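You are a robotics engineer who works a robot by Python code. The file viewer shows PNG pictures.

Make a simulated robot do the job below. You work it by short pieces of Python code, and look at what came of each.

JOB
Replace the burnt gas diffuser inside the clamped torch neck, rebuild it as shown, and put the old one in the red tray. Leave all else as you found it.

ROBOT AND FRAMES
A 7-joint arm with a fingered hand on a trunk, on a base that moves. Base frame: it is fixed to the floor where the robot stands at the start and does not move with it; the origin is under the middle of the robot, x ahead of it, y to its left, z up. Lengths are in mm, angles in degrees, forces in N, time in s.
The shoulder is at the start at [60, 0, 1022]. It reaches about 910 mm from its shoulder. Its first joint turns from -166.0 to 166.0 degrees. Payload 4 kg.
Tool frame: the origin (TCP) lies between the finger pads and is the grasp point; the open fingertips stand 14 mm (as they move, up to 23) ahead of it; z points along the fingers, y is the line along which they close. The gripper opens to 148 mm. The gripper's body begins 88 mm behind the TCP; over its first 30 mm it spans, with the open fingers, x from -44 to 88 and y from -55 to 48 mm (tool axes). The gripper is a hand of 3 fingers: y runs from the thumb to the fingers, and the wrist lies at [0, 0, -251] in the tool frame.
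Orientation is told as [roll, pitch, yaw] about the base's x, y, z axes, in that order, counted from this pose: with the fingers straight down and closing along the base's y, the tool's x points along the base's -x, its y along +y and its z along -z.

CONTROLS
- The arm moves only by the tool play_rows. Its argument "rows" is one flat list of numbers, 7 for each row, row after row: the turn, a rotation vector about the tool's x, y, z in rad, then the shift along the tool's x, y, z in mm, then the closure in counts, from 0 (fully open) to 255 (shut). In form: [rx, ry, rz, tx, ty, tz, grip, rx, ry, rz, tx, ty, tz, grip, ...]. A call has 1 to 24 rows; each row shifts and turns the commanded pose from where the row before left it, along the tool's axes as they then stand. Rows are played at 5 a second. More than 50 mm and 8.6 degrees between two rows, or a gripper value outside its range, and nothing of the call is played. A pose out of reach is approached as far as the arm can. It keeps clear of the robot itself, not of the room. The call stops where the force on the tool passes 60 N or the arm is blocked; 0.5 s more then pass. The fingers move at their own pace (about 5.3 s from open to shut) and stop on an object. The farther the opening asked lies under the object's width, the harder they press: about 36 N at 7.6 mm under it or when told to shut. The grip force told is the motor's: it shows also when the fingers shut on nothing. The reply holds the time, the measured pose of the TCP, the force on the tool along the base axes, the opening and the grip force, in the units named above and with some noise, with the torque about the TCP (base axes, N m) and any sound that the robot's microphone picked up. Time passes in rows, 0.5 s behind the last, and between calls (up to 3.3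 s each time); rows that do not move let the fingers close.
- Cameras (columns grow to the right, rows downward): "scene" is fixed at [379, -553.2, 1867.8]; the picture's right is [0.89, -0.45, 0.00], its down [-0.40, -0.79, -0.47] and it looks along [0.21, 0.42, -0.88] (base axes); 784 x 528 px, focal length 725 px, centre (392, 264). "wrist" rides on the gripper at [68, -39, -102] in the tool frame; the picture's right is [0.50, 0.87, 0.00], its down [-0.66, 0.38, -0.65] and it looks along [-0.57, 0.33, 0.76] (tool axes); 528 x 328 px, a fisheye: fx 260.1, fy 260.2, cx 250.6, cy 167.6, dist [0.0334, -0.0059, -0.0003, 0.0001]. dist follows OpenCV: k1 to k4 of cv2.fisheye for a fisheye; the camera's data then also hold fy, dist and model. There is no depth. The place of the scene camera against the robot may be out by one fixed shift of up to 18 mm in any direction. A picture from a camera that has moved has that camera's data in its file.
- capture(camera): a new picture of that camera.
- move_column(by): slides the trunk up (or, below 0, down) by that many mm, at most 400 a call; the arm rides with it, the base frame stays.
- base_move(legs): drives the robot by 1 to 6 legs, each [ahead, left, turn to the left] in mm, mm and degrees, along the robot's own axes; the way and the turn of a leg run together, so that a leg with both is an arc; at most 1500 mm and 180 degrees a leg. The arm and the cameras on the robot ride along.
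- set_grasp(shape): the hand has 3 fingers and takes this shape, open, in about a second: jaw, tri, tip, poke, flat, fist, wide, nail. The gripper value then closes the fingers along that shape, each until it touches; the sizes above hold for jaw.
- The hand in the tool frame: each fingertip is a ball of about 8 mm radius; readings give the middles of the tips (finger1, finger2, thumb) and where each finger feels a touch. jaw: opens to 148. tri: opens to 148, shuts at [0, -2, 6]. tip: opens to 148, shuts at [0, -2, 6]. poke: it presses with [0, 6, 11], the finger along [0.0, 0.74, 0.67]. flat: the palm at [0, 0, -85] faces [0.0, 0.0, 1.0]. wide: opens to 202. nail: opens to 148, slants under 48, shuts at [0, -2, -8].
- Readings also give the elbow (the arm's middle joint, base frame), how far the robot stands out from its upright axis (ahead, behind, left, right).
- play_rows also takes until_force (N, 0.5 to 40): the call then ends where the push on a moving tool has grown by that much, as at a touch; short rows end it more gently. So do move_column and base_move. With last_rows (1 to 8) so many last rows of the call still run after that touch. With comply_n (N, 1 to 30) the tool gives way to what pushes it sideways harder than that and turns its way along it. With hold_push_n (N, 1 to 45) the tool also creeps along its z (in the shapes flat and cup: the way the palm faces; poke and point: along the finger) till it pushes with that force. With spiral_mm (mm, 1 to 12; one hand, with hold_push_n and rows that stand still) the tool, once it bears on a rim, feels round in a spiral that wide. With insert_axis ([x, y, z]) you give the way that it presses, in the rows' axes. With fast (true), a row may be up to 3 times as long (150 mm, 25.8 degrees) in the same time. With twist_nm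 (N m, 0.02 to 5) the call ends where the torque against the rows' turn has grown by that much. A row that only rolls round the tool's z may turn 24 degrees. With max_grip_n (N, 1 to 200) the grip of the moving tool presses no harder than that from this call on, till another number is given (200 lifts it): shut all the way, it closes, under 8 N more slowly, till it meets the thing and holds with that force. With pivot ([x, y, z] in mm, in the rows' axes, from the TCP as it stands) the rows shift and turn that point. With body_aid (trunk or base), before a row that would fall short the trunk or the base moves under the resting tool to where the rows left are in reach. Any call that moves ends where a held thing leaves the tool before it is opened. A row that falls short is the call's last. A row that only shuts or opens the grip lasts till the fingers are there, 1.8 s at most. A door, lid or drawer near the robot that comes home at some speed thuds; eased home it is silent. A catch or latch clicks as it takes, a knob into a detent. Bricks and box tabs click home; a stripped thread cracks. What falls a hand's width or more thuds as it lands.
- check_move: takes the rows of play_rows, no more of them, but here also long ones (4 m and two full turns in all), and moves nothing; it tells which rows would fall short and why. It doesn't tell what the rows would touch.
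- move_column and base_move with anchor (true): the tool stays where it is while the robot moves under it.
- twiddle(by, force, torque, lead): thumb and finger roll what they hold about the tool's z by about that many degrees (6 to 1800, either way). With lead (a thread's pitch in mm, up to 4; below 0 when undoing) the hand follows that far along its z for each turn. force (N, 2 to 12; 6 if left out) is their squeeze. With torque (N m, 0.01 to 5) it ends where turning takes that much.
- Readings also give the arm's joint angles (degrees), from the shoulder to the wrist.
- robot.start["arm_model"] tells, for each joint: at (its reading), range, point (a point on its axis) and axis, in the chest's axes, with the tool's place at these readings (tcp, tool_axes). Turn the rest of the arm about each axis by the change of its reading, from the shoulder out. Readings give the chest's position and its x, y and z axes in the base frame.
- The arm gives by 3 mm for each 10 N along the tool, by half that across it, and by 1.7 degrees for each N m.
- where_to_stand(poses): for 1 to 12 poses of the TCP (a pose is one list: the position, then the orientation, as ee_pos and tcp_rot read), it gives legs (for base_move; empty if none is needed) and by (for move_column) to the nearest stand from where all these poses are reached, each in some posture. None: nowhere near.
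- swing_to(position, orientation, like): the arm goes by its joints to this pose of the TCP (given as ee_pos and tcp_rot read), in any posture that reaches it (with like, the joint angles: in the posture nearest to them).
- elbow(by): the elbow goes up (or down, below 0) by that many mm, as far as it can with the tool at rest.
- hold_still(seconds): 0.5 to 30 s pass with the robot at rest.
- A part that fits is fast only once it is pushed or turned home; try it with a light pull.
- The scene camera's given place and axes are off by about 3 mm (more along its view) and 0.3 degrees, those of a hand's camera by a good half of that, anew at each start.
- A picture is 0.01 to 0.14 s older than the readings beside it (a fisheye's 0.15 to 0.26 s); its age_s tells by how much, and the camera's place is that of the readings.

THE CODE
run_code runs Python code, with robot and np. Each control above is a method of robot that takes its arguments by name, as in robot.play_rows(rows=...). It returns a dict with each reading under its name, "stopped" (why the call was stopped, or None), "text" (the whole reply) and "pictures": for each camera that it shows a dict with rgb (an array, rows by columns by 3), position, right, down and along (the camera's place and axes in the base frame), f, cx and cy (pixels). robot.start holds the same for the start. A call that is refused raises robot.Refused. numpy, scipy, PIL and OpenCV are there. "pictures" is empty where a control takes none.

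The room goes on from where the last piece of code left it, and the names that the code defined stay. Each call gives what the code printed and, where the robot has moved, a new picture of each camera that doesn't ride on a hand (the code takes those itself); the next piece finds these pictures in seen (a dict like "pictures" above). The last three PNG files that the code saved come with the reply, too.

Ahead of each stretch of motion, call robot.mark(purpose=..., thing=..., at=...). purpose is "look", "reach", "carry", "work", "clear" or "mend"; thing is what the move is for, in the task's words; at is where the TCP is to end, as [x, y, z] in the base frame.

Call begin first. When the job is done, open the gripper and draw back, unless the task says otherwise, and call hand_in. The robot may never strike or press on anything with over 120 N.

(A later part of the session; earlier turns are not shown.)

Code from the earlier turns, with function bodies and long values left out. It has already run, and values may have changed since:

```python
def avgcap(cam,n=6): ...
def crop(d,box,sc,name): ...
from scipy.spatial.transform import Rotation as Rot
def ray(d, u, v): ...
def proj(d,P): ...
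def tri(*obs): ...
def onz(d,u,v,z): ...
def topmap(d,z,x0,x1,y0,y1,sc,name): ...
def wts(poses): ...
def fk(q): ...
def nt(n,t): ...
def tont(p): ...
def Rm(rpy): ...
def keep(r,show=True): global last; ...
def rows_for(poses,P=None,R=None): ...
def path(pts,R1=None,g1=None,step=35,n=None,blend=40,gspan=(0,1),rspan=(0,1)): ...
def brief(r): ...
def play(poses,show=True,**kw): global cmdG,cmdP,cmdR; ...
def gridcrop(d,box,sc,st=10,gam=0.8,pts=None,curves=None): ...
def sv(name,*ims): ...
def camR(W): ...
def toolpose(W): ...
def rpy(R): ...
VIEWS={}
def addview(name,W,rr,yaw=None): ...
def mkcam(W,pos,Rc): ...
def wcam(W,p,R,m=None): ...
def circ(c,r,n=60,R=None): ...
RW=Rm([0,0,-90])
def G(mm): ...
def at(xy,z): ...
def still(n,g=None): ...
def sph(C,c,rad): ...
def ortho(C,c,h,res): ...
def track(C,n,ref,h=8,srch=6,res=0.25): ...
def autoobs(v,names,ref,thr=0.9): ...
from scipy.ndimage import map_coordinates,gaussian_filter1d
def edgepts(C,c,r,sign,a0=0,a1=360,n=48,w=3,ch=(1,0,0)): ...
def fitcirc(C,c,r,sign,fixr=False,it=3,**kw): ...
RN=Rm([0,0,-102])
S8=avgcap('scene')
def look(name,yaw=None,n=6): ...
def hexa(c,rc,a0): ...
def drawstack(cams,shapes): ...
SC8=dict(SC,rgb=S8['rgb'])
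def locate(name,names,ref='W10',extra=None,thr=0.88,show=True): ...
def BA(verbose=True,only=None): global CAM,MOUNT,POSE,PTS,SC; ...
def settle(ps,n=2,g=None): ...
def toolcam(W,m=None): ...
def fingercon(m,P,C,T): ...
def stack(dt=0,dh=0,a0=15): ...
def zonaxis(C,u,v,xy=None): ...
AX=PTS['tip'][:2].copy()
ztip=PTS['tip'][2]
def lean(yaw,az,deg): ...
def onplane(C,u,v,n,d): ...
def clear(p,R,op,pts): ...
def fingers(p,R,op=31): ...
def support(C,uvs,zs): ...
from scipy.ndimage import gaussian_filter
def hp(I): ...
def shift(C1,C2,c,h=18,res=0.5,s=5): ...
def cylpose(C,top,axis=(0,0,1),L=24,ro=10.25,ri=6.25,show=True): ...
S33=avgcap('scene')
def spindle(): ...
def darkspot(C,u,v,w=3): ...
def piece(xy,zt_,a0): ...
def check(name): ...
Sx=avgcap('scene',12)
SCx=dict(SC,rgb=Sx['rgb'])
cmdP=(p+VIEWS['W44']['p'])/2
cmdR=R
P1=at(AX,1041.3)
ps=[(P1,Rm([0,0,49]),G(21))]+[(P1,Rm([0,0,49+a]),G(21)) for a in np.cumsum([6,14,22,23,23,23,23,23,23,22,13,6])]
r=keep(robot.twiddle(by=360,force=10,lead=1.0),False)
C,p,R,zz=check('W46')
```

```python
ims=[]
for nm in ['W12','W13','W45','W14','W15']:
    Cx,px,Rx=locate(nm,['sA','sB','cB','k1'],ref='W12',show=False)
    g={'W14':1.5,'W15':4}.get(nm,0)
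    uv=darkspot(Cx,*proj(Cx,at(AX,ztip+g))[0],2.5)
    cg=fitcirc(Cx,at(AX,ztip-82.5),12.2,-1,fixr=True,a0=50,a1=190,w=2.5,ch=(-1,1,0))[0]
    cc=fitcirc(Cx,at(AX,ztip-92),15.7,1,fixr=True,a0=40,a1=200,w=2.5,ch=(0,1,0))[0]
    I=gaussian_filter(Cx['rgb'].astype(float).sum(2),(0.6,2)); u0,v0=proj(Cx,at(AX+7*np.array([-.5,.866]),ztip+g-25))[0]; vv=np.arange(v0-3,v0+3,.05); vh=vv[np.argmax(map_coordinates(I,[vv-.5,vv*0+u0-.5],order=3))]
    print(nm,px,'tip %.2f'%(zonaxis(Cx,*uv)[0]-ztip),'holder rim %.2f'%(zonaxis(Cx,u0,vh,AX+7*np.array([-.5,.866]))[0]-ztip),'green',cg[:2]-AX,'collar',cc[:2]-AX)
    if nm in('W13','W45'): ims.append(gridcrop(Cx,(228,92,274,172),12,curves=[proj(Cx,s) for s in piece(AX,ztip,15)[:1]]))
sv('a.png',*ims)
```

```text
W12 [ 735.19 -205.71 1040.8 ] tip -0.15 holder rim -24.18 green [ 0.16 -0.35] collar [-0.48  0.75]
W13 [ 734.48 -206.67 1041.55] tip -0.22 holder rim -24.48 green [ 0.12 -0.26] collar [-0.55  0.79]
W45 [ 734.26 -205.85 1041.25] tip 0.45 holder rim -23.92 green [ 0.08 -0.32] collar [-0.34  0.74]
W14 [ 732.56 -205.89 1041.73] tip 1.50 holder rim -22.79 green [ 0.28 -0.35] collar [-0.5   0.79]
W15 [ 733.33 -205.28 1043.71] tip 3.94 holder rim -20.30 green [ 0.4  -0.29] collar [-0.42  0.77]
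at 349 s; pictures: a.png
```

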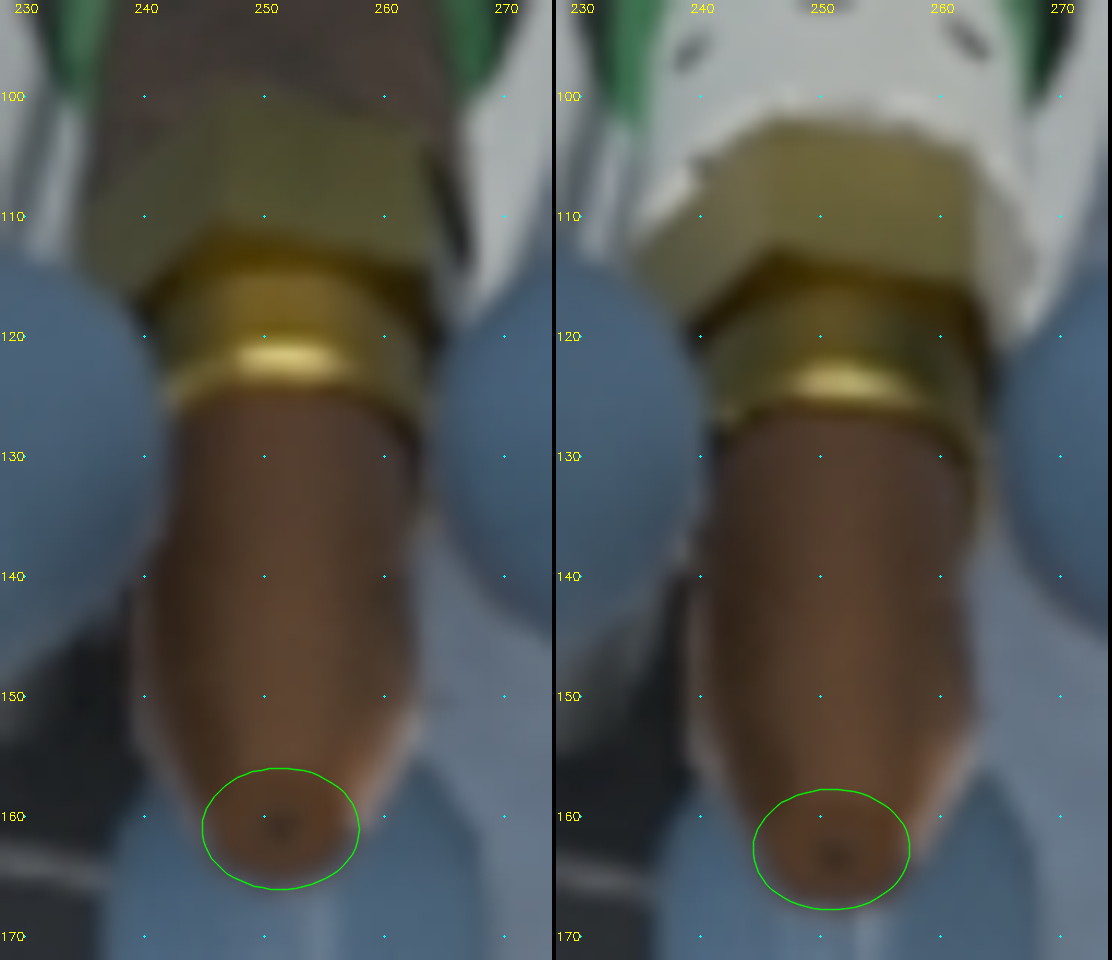

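```python
cmdP=(VIEWS['W46']['vp']+VIEWS['W46']['p'])/2; cmdR=VIEWS['W46']['vR']; cmdG=G(14)
P1=at(AX+[-0.5,-0.3],1040.5)
ps=[(P1,Rm([0,0,76.5]),G(21))]+[(P1,Rm([0,0,76.5+a]),G(21)) for a in np.cumsum([6,14,21,23,23,23,23,23,20,12,5.5])]
r=play(settle(ps,2,G(17)))
C,p,R,zz=check('W47')
```

```text
t: 352.1 | ee_pos: [732.7, -208.1, 1041.5] | tcp_rot: [0.0, 0.0, -89.9] | force: [0.2, 1.0, -0.8] | mean force: [0.34, -0.08, -0.32] | wrist_torque: [0.01, -0.01, 0.02] | opening: 17.7 | grasp_force: 0.1 | fingertips: [[14.3, 7.9, 6.2], [-13.5, 8.0, 4.2], [-0.4, -16.0, 5.7]] | joint angles: [29.1, 27.1, -9.6, 94.9, 5.1, 58.4, -25.2] | joints allow a turn about the tool's z of: [240.0, -200.0]
  cmd [ 732.7  -206.74 1040.5 ] meas-cmd [ 0.   -1.36  1.  ]
W47 [ 733.11 -207.79 1041.9 ] [ -0.01   0.02 -89.92]
 vis ['sA', 'sB', 'cB', 'k1'] pose [ 733.65 -207.41 1041.27] [  0.     0.05 -89.9 ] d [ 0.54  0.39 -0.63  0.03 -0.01  0.01] rms px 0.09
tip px [253.7 162.1] above first height 0.69, off axis 0.02 axis-hand [-0.45  0.97]
at 352 s; pictures: scene, a.png
```

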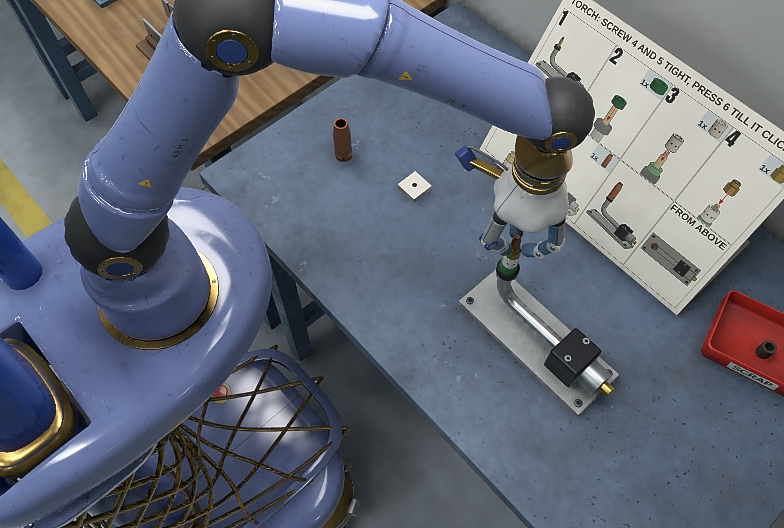

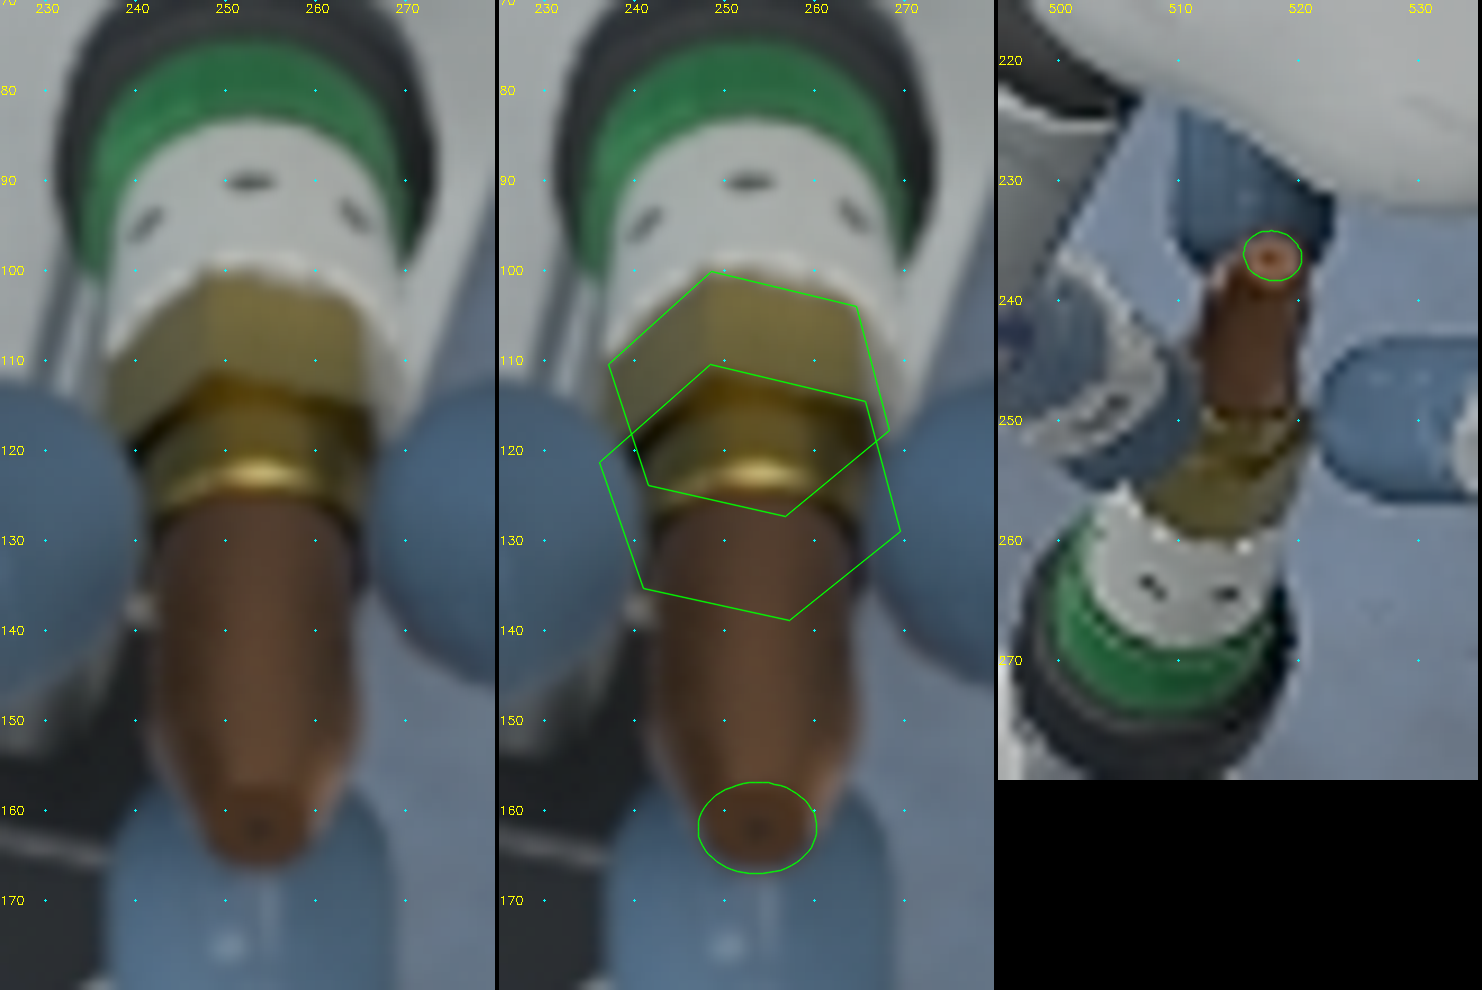

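```python
P1=cmdP+[-0.1,0.9,-0.5]
r=play([(P1,RW,G(16)),(P1,RW,255),(P1,RW,255),(P1,RW,255)],max_grip_n=25)
C,p,R,zz=check('W48')
r=play([(P1-[0,0,a*1.25/360],Rm([0,0,-90-a]),255) for a in range(5,41,5)],twist_nm=0.15)
C,p,R,zz=check('W49')
```

```text
t: 354.1 | ee_pos: [732.6, -205.3, 1038.0] | tcp_rot: [0.0, 0.0, -89.9] | force: [-0.7, 0.0, -2.0] | mean force: [-0.45, 0.14, -0.36] | wrist_torque: [0.01, -0.02, -0.01] | opening: 8.9 | grasp_force: 18.0 | fingertips: [[9.2, 5.1, 5.8], [-9.1, 4.5, 5.3], [-0.1, -10.4, 4.4]] | touch: [[4.7, 2.8, 5.8], [-4.4, 2.7, 4.3], [-0.4, -5.7, 5.2]] | joint angles: [29.0, 27.1, -9.6, 95.2, 5.1, 58.2, -25.0] | joints allow a turn about the tool's z of: [240.0, -200.0]
  cmd [ 732.6  -205.84 1040.  ] meas-cmd [ 0.    0.54 -2.  ]
W48 [ 732.75 -205.62 1038.65] [ -0.    -0.02 -89.93]
 vis ['sA', 'sB', 'cB', 'k1'] pose [ 733.5  -205.71 1038.96] [  0.02  -0.03 -89.92] d [ 0.75 -0.09  0.31 -0.01 -0.02  0.01] rms px 0.09
tip px [252.8 166.7] above first height -0.08, off axis 0.28 axis-hand [-0.3  -0.73]
t: 356.2 | ee_pos: [732.6, -206.9, 1039.7] | tcp_rot: [0.1, -0.2, -129.8] | force: [-4.7, -2.4, -2.5] | wrist_torque: [0.03, 0.01, 0.15] | opening: 8.8 | grasp_force: 24.6 | fingertips: [[10.4, 1.3, 5.4], [-6.0, 8.4, 4.1], [0.5, -10.5, 4.7]] | touch: [[7.6, 0.5, 6.8], [-3.2, 5.2, 3.7], [1.1, -5.6, 5.6]] | joint angles: [22.7, 27.8, -17.9, 95.3, 9.4, 58.4, 11.5] | joints allow a turn about the tool's z of: [200.0, -240.0]
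  cmd [ 732.6  -205.84 1039.86] meas-cmd [ 0.   -1.06 -0.16]
W49 [ 732.74 -206.79 1039.03] [   0.1    -0.2  -129.76]
 vis ['sA', 'sB', 'k1'] pose [ 732.91 -206.72 1038.83] [   0.1    -0.19 -129.75] d [ 0.17  0.07 -0.2   0.01 -0.    0.01] rms px 0.05
tip px [254.2 165.4] above first height -0.29, off axis 0.09 axis-hand [0.29 0.29]
at 356 s; pictures: scene, a.png
```

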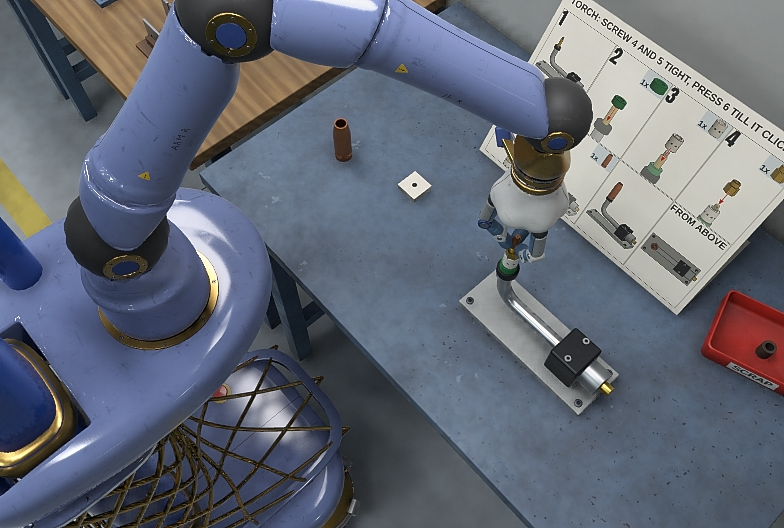

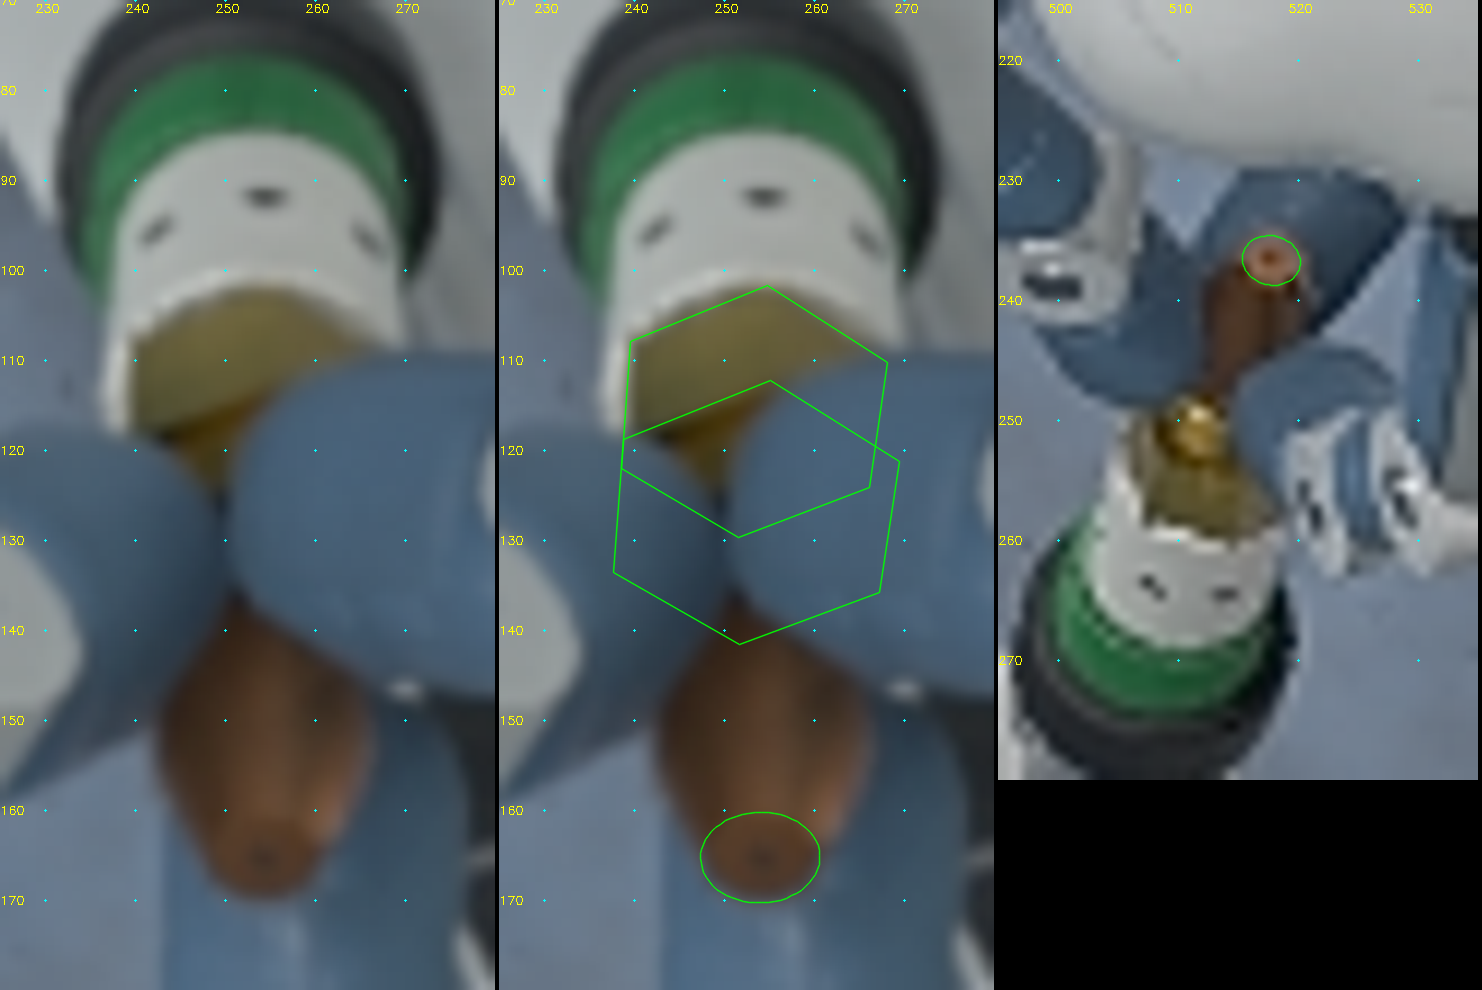

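```python
r=keep(robot.hold_still(seconds=0.5),False); print(r['wrist_torque'],r['mean force'],r['fingertips'])
robot.mark(purpose='clear',thing='tip holder with the contact tip',at=[*AX.tolist(),1085])
P1=cmdP.copy(); Rc=cmdR
r=play([(P1,Rc,G(26))])
C,p,R,zz=check('W50')
Cx=C; sv('b.png',gridcrop(Cx,(228,92,278,176),12),gridcrop(Cx,(228,92,278,176),12,curves=[proj(Cx,s) for s in piece(AX,ztip,15)]))
```

```text
[0.01, 0.08, 0.17] [-3.11, -2.01, -2.94] [[11.0, 2.2, 3.9], [-7.1, 7.1, 3.9], [0.3, -11.4, 4.4]]
t: 358.7 | ee_pos: [733.0, -206.8, 1039.5] | tcp_rot: [0.2, -0.2, -129.8] | force: [-0.2, 0.2, 0.2] | mean force: [-0.56, -0.21, 0.01] | wrist_torque: [0.0, -0.02, 0.01] | opening: 26.3 | grasp_force: 0.1 | fingertips: [[18.6, 10.5, 6.6], [-17.7, 11.1, 5.7], [-0.1, -20.8, 5.9]] | joint angles: [22.7, 27.8, -17.9, 95.3, 9.4, 58.3, 11.5] | joints allow a turn about the tool's z of: [200.0, -240.0]
  cmd [ 732.6  -205.84 1039.86] meas-cmd [ 0.4  -0.96 -0.36]
W50 [ 733.1  -206.69 1038.85] [   0.2    -0.19 -129.76]
 vis ['sA', 'sB', 'k1'] pose [ 733.05 -206.76 1038.93] [   0.22   -0.19 -129.82] d [-0.06 -0.07  0.07 -0.01 -0.02 -0.06] rms px 0.12
tip px [253.5 166.2] above first height 0.38, off axis 0.15 axis-hand [0.15 0.32]
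at 359 s; pictures: scene, a.png, b.png
```

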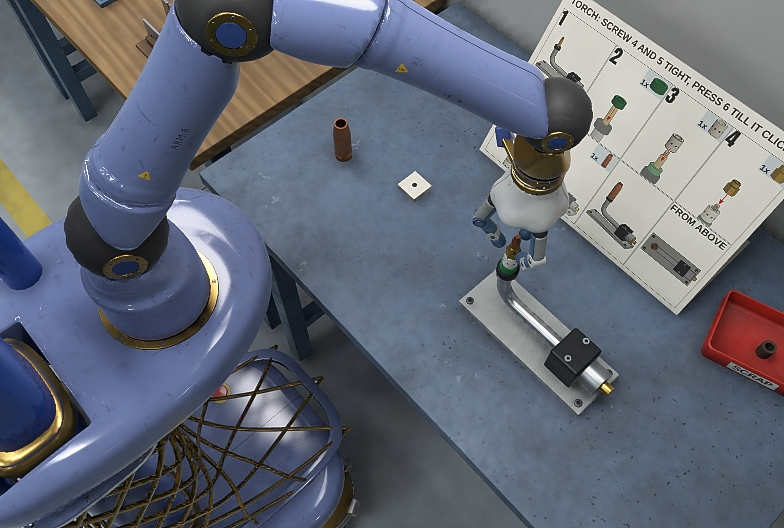

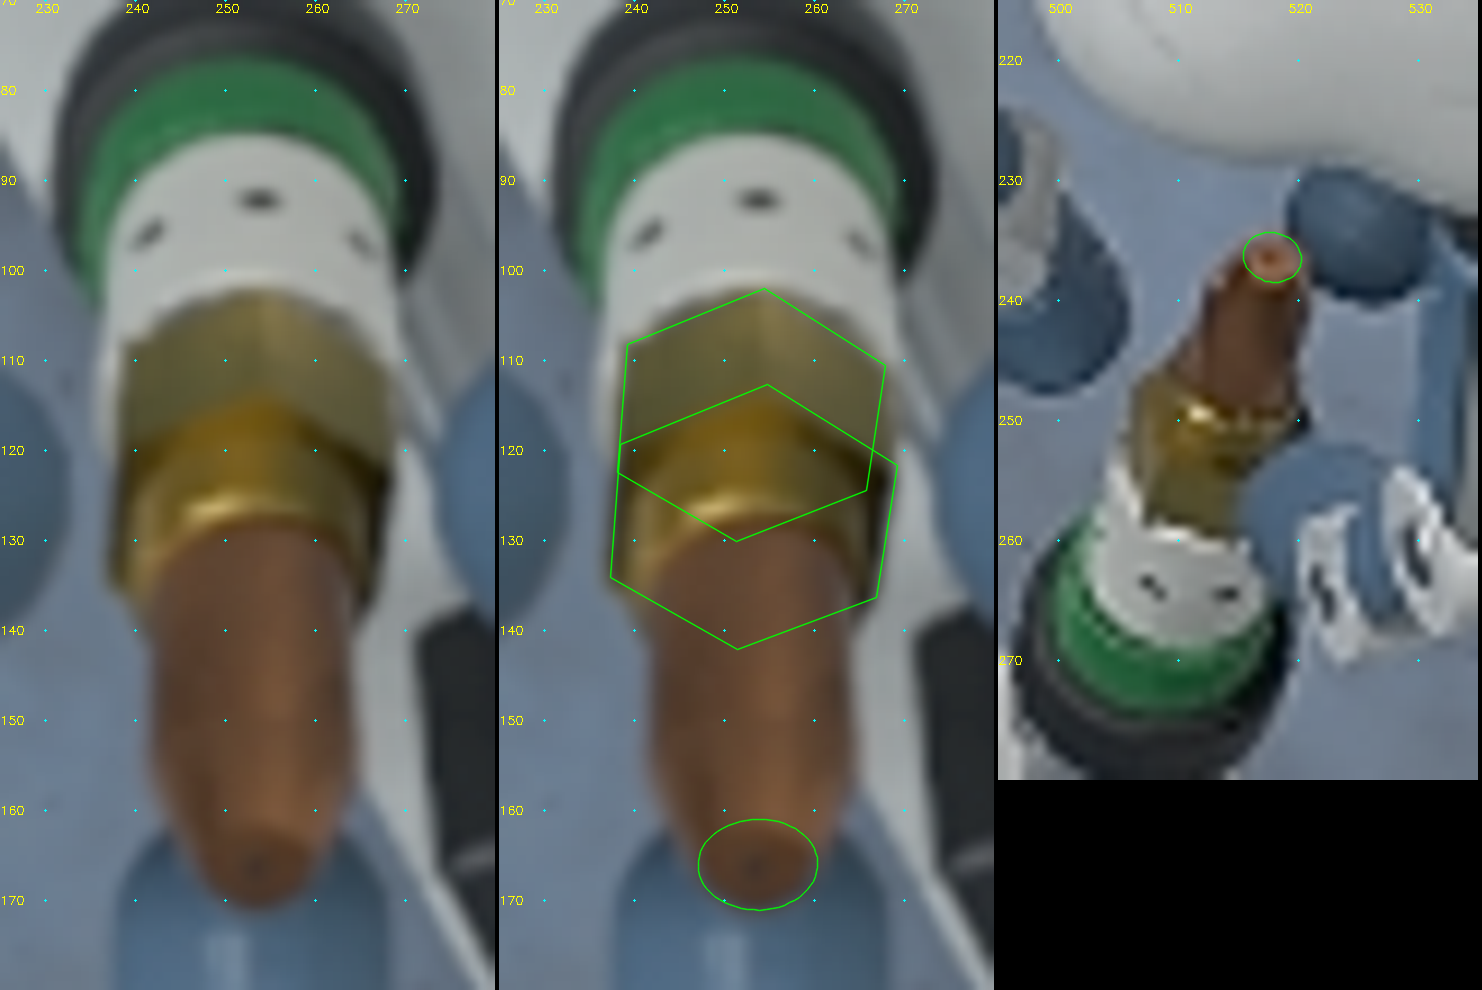

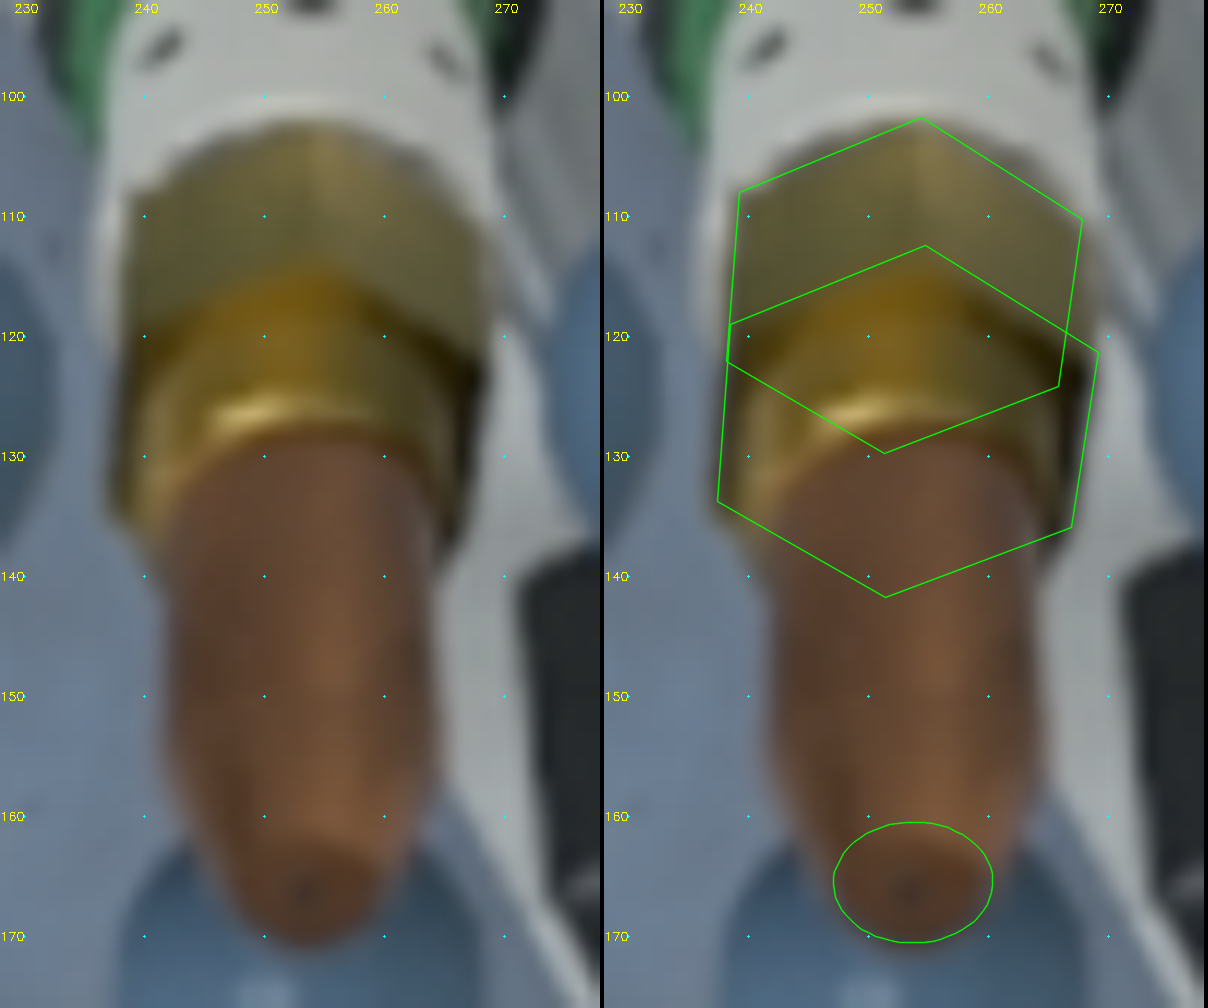

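```python
NT=fitcirc(CAM['W9'],at(POSE['W9'][0],POSE['W9'][0][2]+35.6),8.9,1,w=3)[0]; print(NT,POSE['W9'][0])
print(tri((CAM['W9'],*proj(CAM['W9'],NT)[0]),(SC,*proj(SC,fitcirc(dict(SC,rgb=S33['rgb']),NT,8.6,1,w=1.5)[0])[0])))
robot.mark(purpose='reach',thing='nozzle',at=[*NT[:2].tolist(),896])
cmdP=np.array([732.9,-206.5,1039.3]); cmdR=Rm([0.1,-0.1,-129.9])
ps=path([at(AX,1105),at(NT[:2]+0.12*(AX-NT[:2]),1030),at(NT,985),at(NT,952)],RN,G(44),n=16,blend=35,rspan=(0.1,0.9),gspan=(0,0.7))
r=play(settle(ps,2))
C=look('W51',-102); c,r_,e,E=fitcirc(C,NT,8.8,1,w=4); print(c,r_,e)
S51=avgcap('scene',12); SC51=dict(SC,rgb=S51['rgb'])
sv('a.png',gridcrop(C,(200,45,305,200),6,curves=[proj(C,circ(c,8.8))]))
sv('b.png',gridcrop(SC8,(494,228,526,284),16),gridcrop(SC51,(494,228,526,284),16))
```

```text
[641.95 154.61 930.95] [642.69 155.62 895.35]
(array([641.69, 155.31, 931.57]), [0.02, 0.02])
t: 362.7 | ee_pos: [641.3, 154.7, 954.1] | tcp_rot: [0.0, 0.0, -102.1] | force: [-1.2, -0.6, -0.3] | mean force: [-0.03, 0.2, 0.02] | wrist_torque: [0.01, 0.02, 0.0] | opening: 43.8 | grasp_force: 0.1 | fingertips: [[25.3, 15.1, 5.6], [-26.2, 15.3, 5.8], [-0.6, -29.6, 5.8]] | joint angles: [-13.5, 24.9, -0.7, 117.0, 0.4, 38.1, 40.0] | joints allow a turn about the tool's z of: [190.0, -270.0]
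  cmd [641.95 154.61 952.  ] meas-cmd [-0.65  0.09  2.1 ]
W51 [641.45 154.48 953.76] [   0.     -0.02 -102.05]
[641.   154.66 930.95] 8.756023079792126 0.05305890294390547
at 363 s; pictures: scene, a.png, b.png
```

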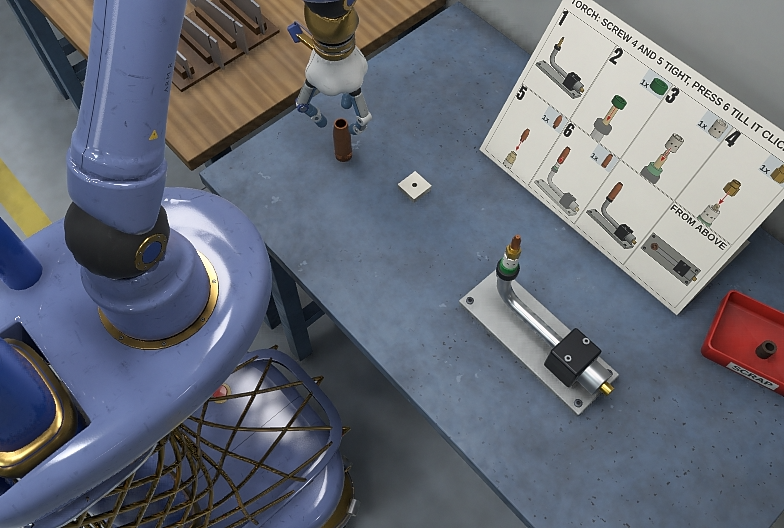

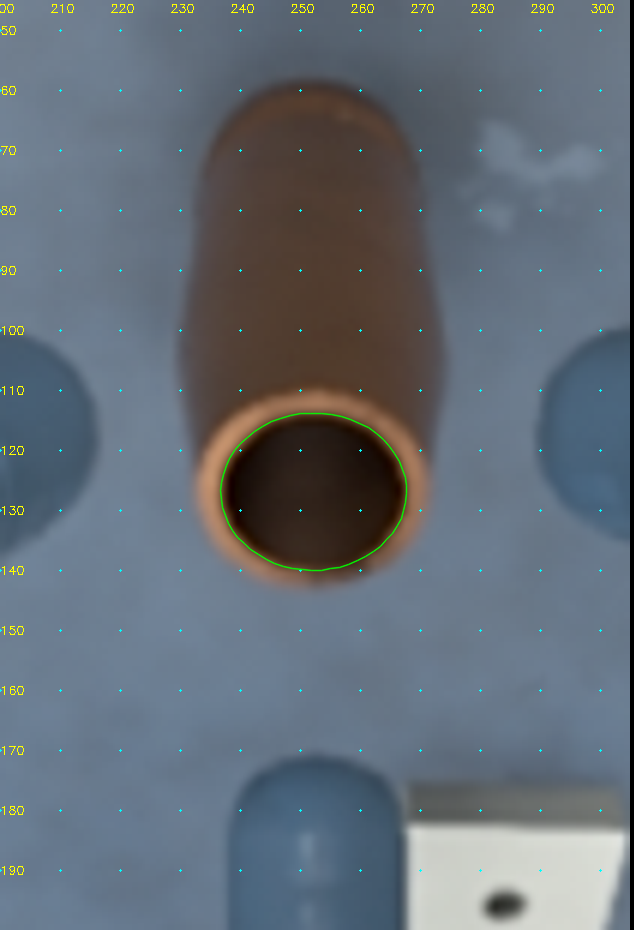

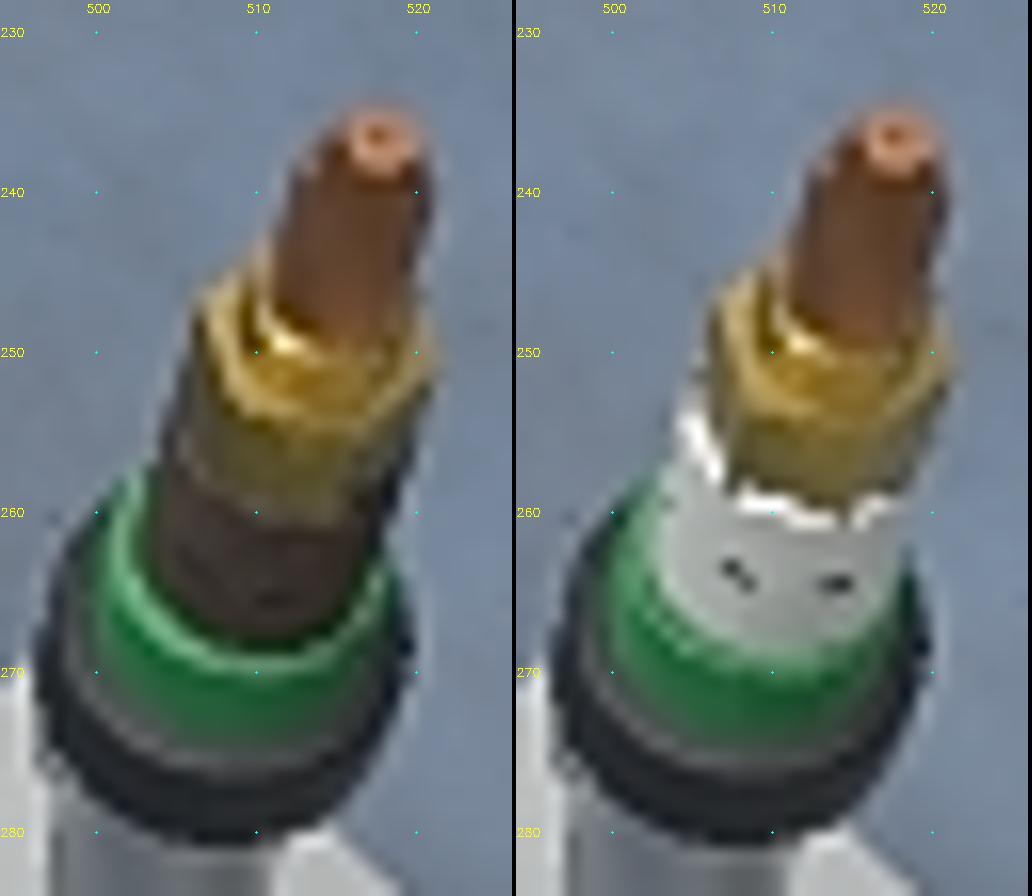

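```python
xy=cmdP[:2]+[-0.2,0.3]
r=play(settle(path([at(xy,895.5)],RN,G(36),n=8),2))
C=look('W52',-102); V=VIEWS['W52']; c,r_,e,E=fitcirc(C,at(V['p'],931.3),8.9,1,w=4); print(c,r_,e,'noz-hand',c-V['p'],proj(C,c))
C2,p,R=locate('W52',['hole','h2','h3'],ref='W9')
sv('a.png',gridcrop(C,(190,70,320,240),6,curves=[proj(C,circ(c,8.9))]))
```

```text
t: 364.7 | ee_pos: [641.1, 155.6, 896.3] | tcp_rot: [0.0, 0.0, -102.1] | force: [1.1, -0.2, -0.3] | mean force: [-0.09, 0.36, -0.23] | wrist_torque: [-0.01, 0.0, -0.03] | opening: 36.1 | grasp_force: 0.0 | fingertips: [[21.7, 12.5, 5.9], [-22.1, 12.0, 6.1], [-0.1, -25.0, 5.7]] | joint angles: [-13.5, 32.6, -0.7, 117.8, 0.6, 29.7, 39.8] | joints allow a turn about the tool's z of: [190.0, -270.0]
  cmd [641.75 154.91 895.5 ] meas-cmd [-0.65  0.69  0.8 ]
W52 [641.8  155.28 896.18] [   0.     -0.04 -102.07]
[640.45 155.23 931.3 ] 8.791476756835108 0.03904847923713195 noz-hand [-1.34 -0.04 35.12] [[250.81 205.34]]
 vis ['hole', 'h2', 'h3'] pose [642.51 155.22 896.77] [   0.02   -0.05 -102.06] d [ 0.72 -0.05  0.59 -0.01 -0.02  0.  ] rms px 0.11
at 365 s; pictures: scene, a.png
```

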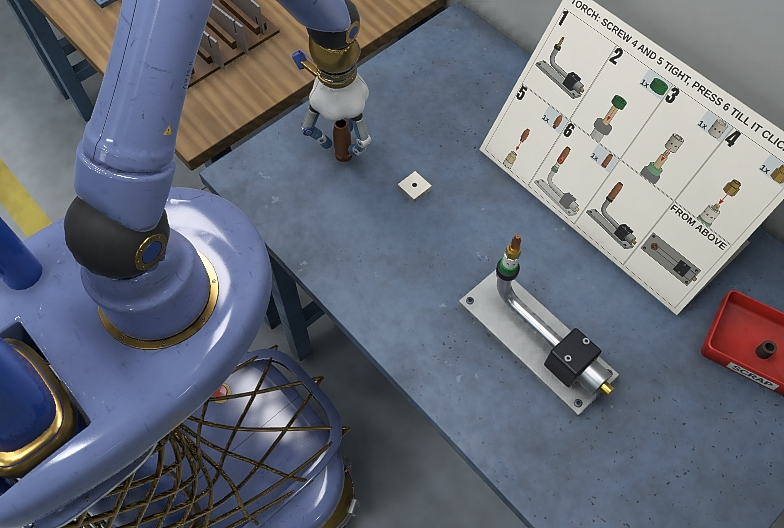

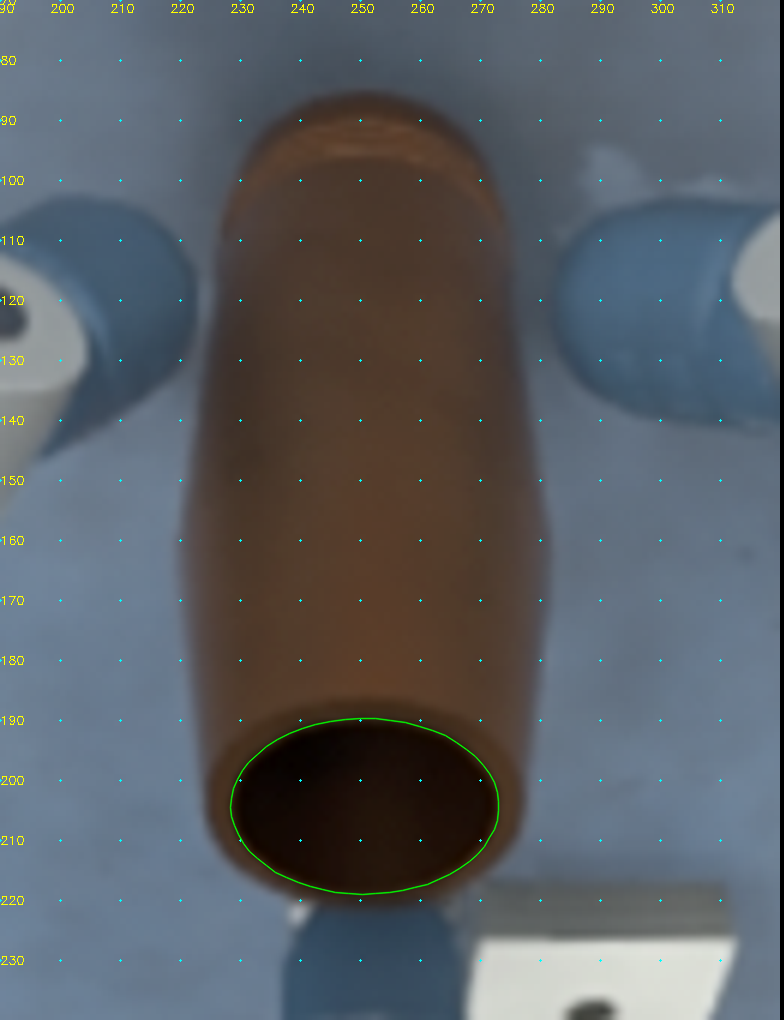

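```python
p0=cmdP+[-1.2,-0.2,0]
r=play([(p0,RN,G(36)),(p0,RN,G(36)),(p0,RN,255),(p0,RN,255)],max_grip_n=7.5,show=False)
r=play([(p0,RN,255)]*2,max_grip_n=200)
def nozpose(C,p,yaw,dz=35.6):
    az=yaw+210
    t=fitcirc(C,at(p,p[2]+dz),8.85,1,w=4); b=fitcirc(C,at(p,p[2]+dz-83),14.3,0,fixr=True,a0=az-62,a1=az+62,w=3,ch=(1,0,-1))
    print('top',t[0]-p,'r %.2f'%t[1],'bottom',b[0]-p,'res %.2f'%b[2]); return t[0],b[0]
nozpose(C,V['p'],-102,35.1); nozpose(CAM['W9'],POSE['W9'][0],-102,36); nozpose(CAM['W5'],POSE['W5'][0],-90,35.5)
C=look('W53',-102); V=VIEWS['W53']; t,b=nozpose(C,V['p'],-102)
sv('a.png',gridcrop(C,(190,70,320,240),6,curves=[proj(C,circ(t,8.9)),proj(C,circ(b,14.3))]))
```

```text
t: 367.0 | ee_pos: [641.1, 154.6, 898.0] | tcp_rot: [0.0, 0.0, -102.1] | force: [-0.4, 0.8, -0.1] | mean force: [0.16, -0.12, 0.18] | wrist_torque: [0.01, -0.02, 0.04] | opening: 26.8 | grasp_force: 25.0 | fingertips: [[16.9, 10.2, 4.8], [-16.3, 8.8, 4.8], [0.2, -19.0, 5.1]] | touch: [[13.4, 8.1, 4.3], [-12.1, 6.5, 4.7], [-0.4, -14.1, 4.6]] | joint angles: [-13.5, 32.4, -0.7, 118.1, 0.6, 29.6, 39.9] | joints allow a turn about the tool's z of: [190.0, -270.0]
  cmd [640.55 154.71 895.5 ] meas-cmd [ 0.55 -0.11  2.5 ]
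top [-1.34 -0.06 35.1 ] r 8.80 bottom [ -1.58   0.62 -47.9 ] res 0.07
top [-0.89 -0.57 36.  ] r 8.86 bottom [ -1.37   0.35 -47.  ] res 0.10
top [-1.1 -0.5 35.5] r 8.87 bottom [ -1.42   0.34 -47.5 ] res 0.15
W53 [640.97 154.67 897.7 ] [   0.     -0.03 -102.06]
top [-0.12  0.77 35.6 ] r 8.78 bottom [ -0.06   1.49 -47.4 ] res 0.10
at 367 s; pictures: scene, a.png
```

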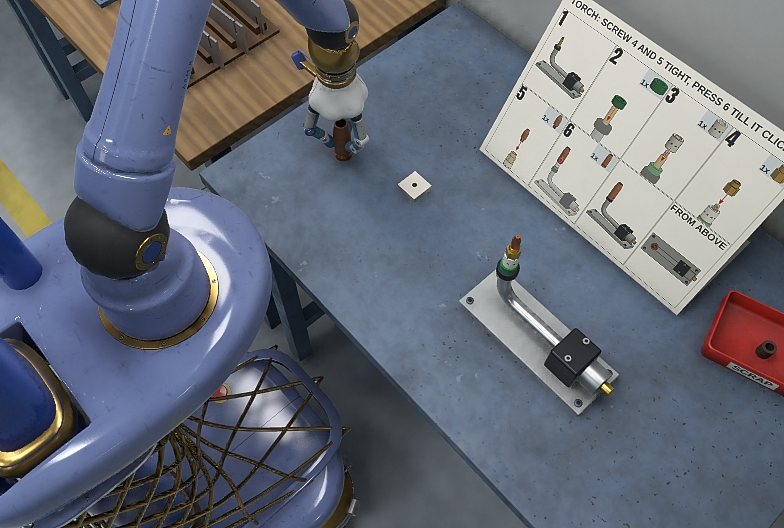

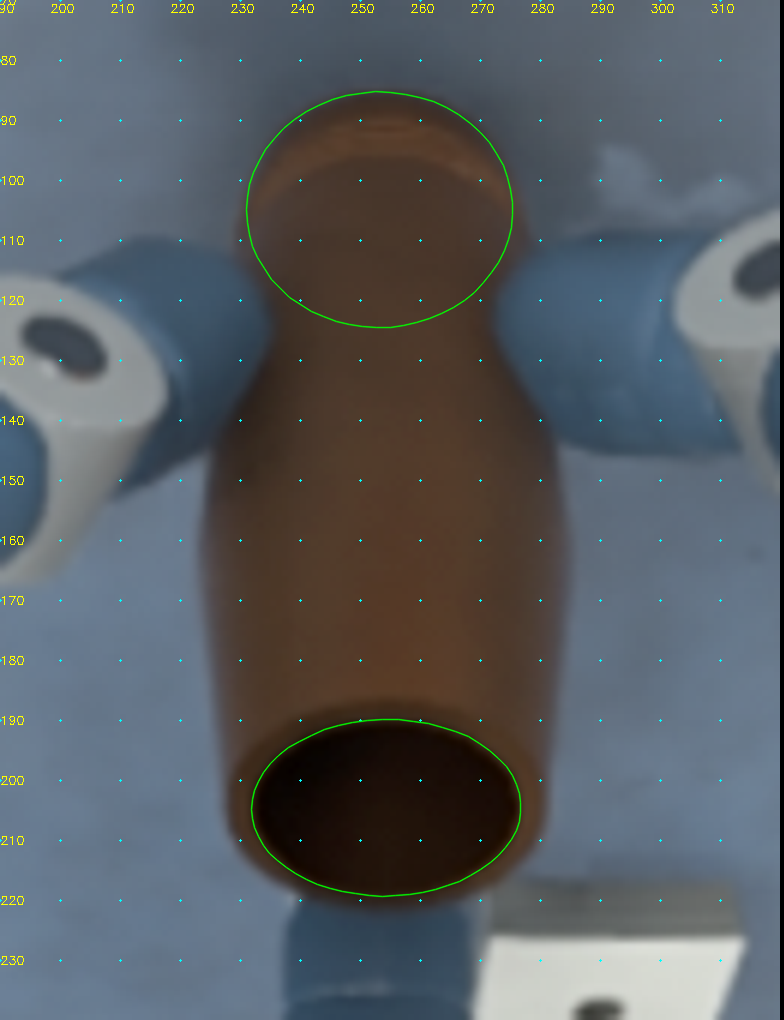

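```python
robot.mark(purpose='carry',thing='nozzle',at=[*AX.tolist(),1030])
cmdP=np.array([641.0,154.7,896.5])
ps=path([at(cmdP,960),at(AX+0.2*(NT[:2]-AX),1132),at(AX,1128),at(AX,1110)],RW,255,n=16,blend=45)
r=play(settle(ps,3))
C=look('W54',-90); C,p,R=locate('W54',['sA','sB','cB','k1'],ref='W11'); t,b=nozpose(C,p,-90); print('AX-p',AX-p[:2])
S54=avgcap('scene'); SC54=dict(SC,rgb=S54['rgb'])
sv('a.png',gridcrop(C,(200,35,305,230),5,curves=[proj(C,circ(t,8.9)),proj(C,circ(b,14.3))]),gridcrop(SC54,(490,180,550,290),9,curves=[proj(SC54,circ(t,10.8)),proj(SC54,circ(b,14.3))]))
```

```text
t: 370.9 | ee_pos: [734.7, -208.3, 1110.5] | tcp_rot: [0.0, 0.1, -90.1] | force: [1.2, -0.8, -0.8] | mean force: [0.07, -0.45, -1.88] | wrist_torque: [0.0, 0.01, 0.0] | opening: 27.4 | grasp_force: 35.5 | fingertips: [[17.6, 9.7, 3.8], [-15.6, 10.2, 5.2], [0.4, -18.4, 3.4]] | touch: [[13.5, 7.6, 4.0], [-12.0, 8.4, 4.7], [0.6, -14.1, 4.0]] | joint angles: [27.3, 23.2, -12.3, 88.1, 5.3, 69.2, -25.1] | joints allow a turn about the tool's z of: [240.0, -160.0]
  cmd [ 733.2  -206.44 1110.  ] meas-cmd [ 1.5  -1.86  0.5 ]
W54 [ 734.96 -208.33 1111.12] [ -0.01   0.06 -90.04]
 vis ['sA', 'sB', 'cB'] pose [ 734.3  -207.56 1110.97] [ -0.04   0.1  -90.05] d [-0.66  0.77 -0.15  0.03  0.03 -0.01] rms px 0.09
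top [ 1.59 -0.06 35.6 ] r 8.75 bottom [ -0.35   1.26 -47.4 ] res 0.30
AX-p [-1.1   1.13]
at 371 s; pictures: scene, a.png
```

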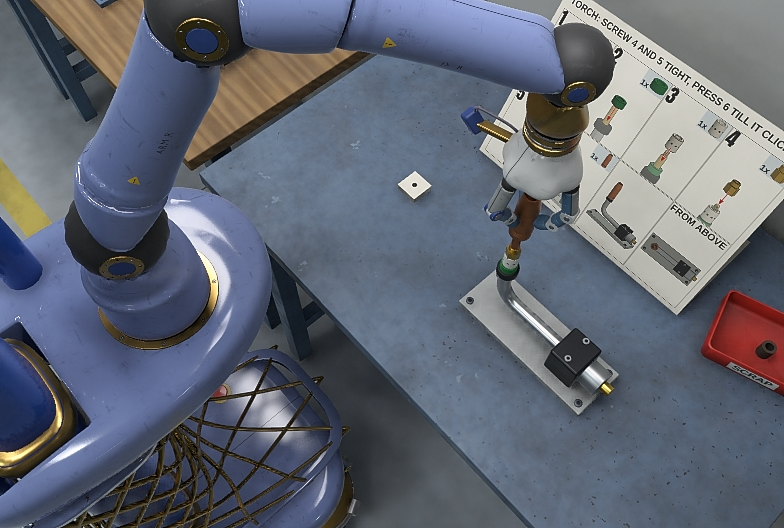

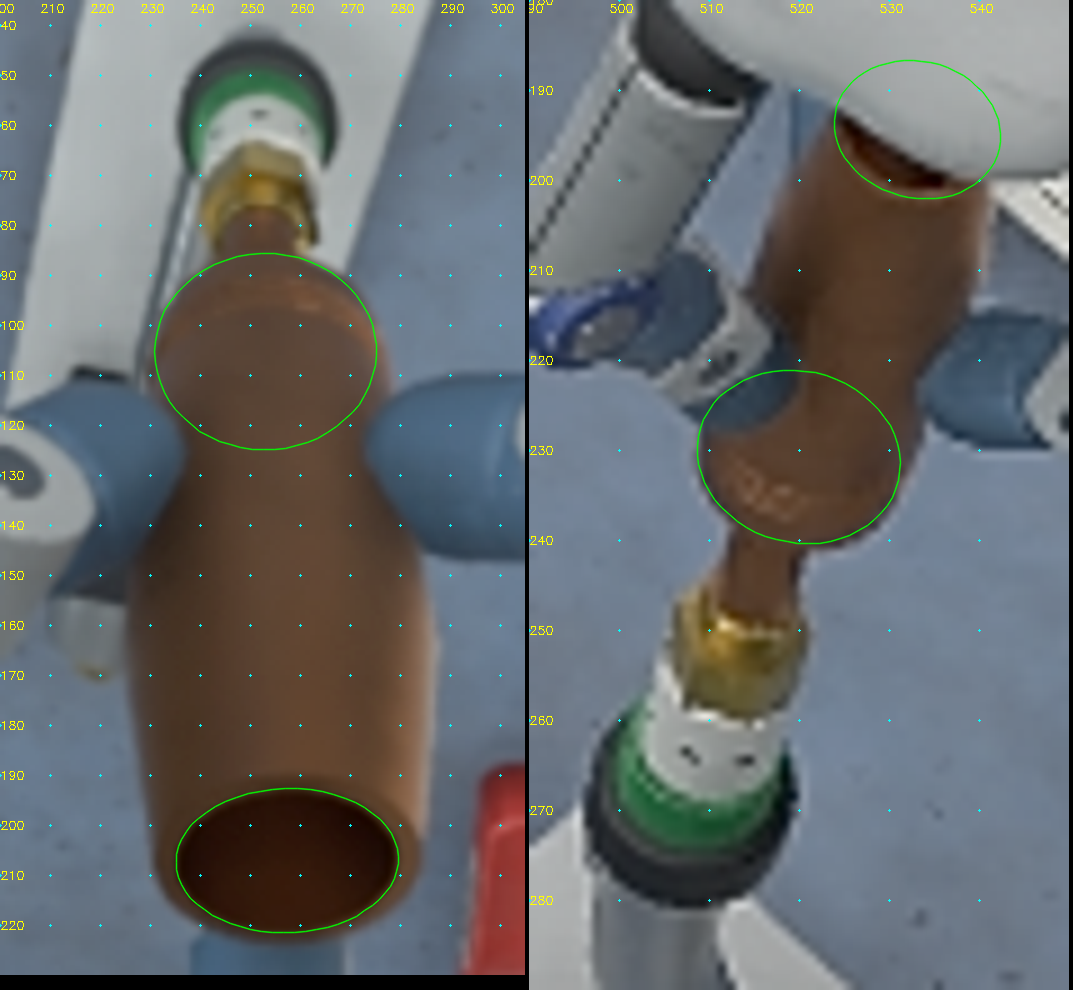

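```python
cmdP=np.array([734.2,-207.4,1110.8]); RNZ=Rot.from_euler('y',-1.05,degrees=True).as_matrix()@RW
xy=AX-[0.75,0.45]
play([(at(xy,z),RNZ,255) for z in [1106,1098,1088,1078,1070]],show=False)
r=play(settle([(at(xy,z),RNZ,255) for z in [1065,1060,1055,1050,1045,1040,1036,1033,1032]],2),until_force=5)
C=look('W55'); C,p,R=locate('W55',['sA','sB','cB','k1'],ref='W12'); t,b=nozpose(C,p,-90,36.2); print('top-AX',t[:2]-AX,'bottom-AX',b[:2]-[-0.35,0.8]-AX)
S55=avgcap('scene'); SC55=dict(SC,rgb=S55['rgb'])
sv('a.png',gridcrop(C,(200,55,305,230),5.5,curves=[proj(C,circ(t,8.9)),proj(C,circ(b,14.3))]),gridcrop(SC55,(485,210,545,290),11,curves=[proj(SC55,circ(at(AX,t[2]),10.8)),proj(SC55,circ(at(AX,b[2]),14.6))]))
```

```text
STOPPED stopped in row 8: the force on the tool changed by as much as was asked; the commanded pose now lies on the row's line, as far along as the tool got
t: 374.5 | ee_pos: [732.9, -206.8, 1037.6] | tcp_rot: [0.9, -0.1, -90.1] | force: [-0.7, -1.7, -3.5] | wrist_torque: [-0.06, 0.01, -0.01] | opening: 27.4 | grasp_force: 36.0 | fingertips: [[17.6, 9.7, 3.8], [-15.6, 10.2, 5.2], [0.4, -18.4, 3.4]] | touch: [[12.8, 8.0, 3.6], [-12.1, 8.1, 4.5], [0.2, -13.9, 4.2]] | joint angles: [27.6, 26.6, -11.6, 96.5, 6.6, 56.6, -26.2] | joints allow a turn about the tool's z of: [240.0, -200.0] | stopped in row 8: the force on the tool changed by as much as was asked; the commanded pose now lies on the row's line, as far along as the tool got
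  cmd [ 732.45 -206.89 1032.  ] meas-cmd [0.45 0.09 5.6 ]
W55 [ 732.68 -207.23 1037.7 ] [  0.9   -0.02 -90.1 ]
 vis ['sA', 'sB', 'cB', 'k1'] pose [ 732.22 -206.77 1037.42] [  0.88  -0.01 -90.08] d [-0.46  0.46 -0.28  0.01  0.02  0.01] rms px 0.10
top [-0.19  0.66 36.2 ] r 9.56 bottom [  0.17   1.34 -46.8 ] res 0.10
top-AX [-1.17  0.32] bottom-AX [-0.46  0.2 ]
at 375 s; pictures: scene, a.png
```

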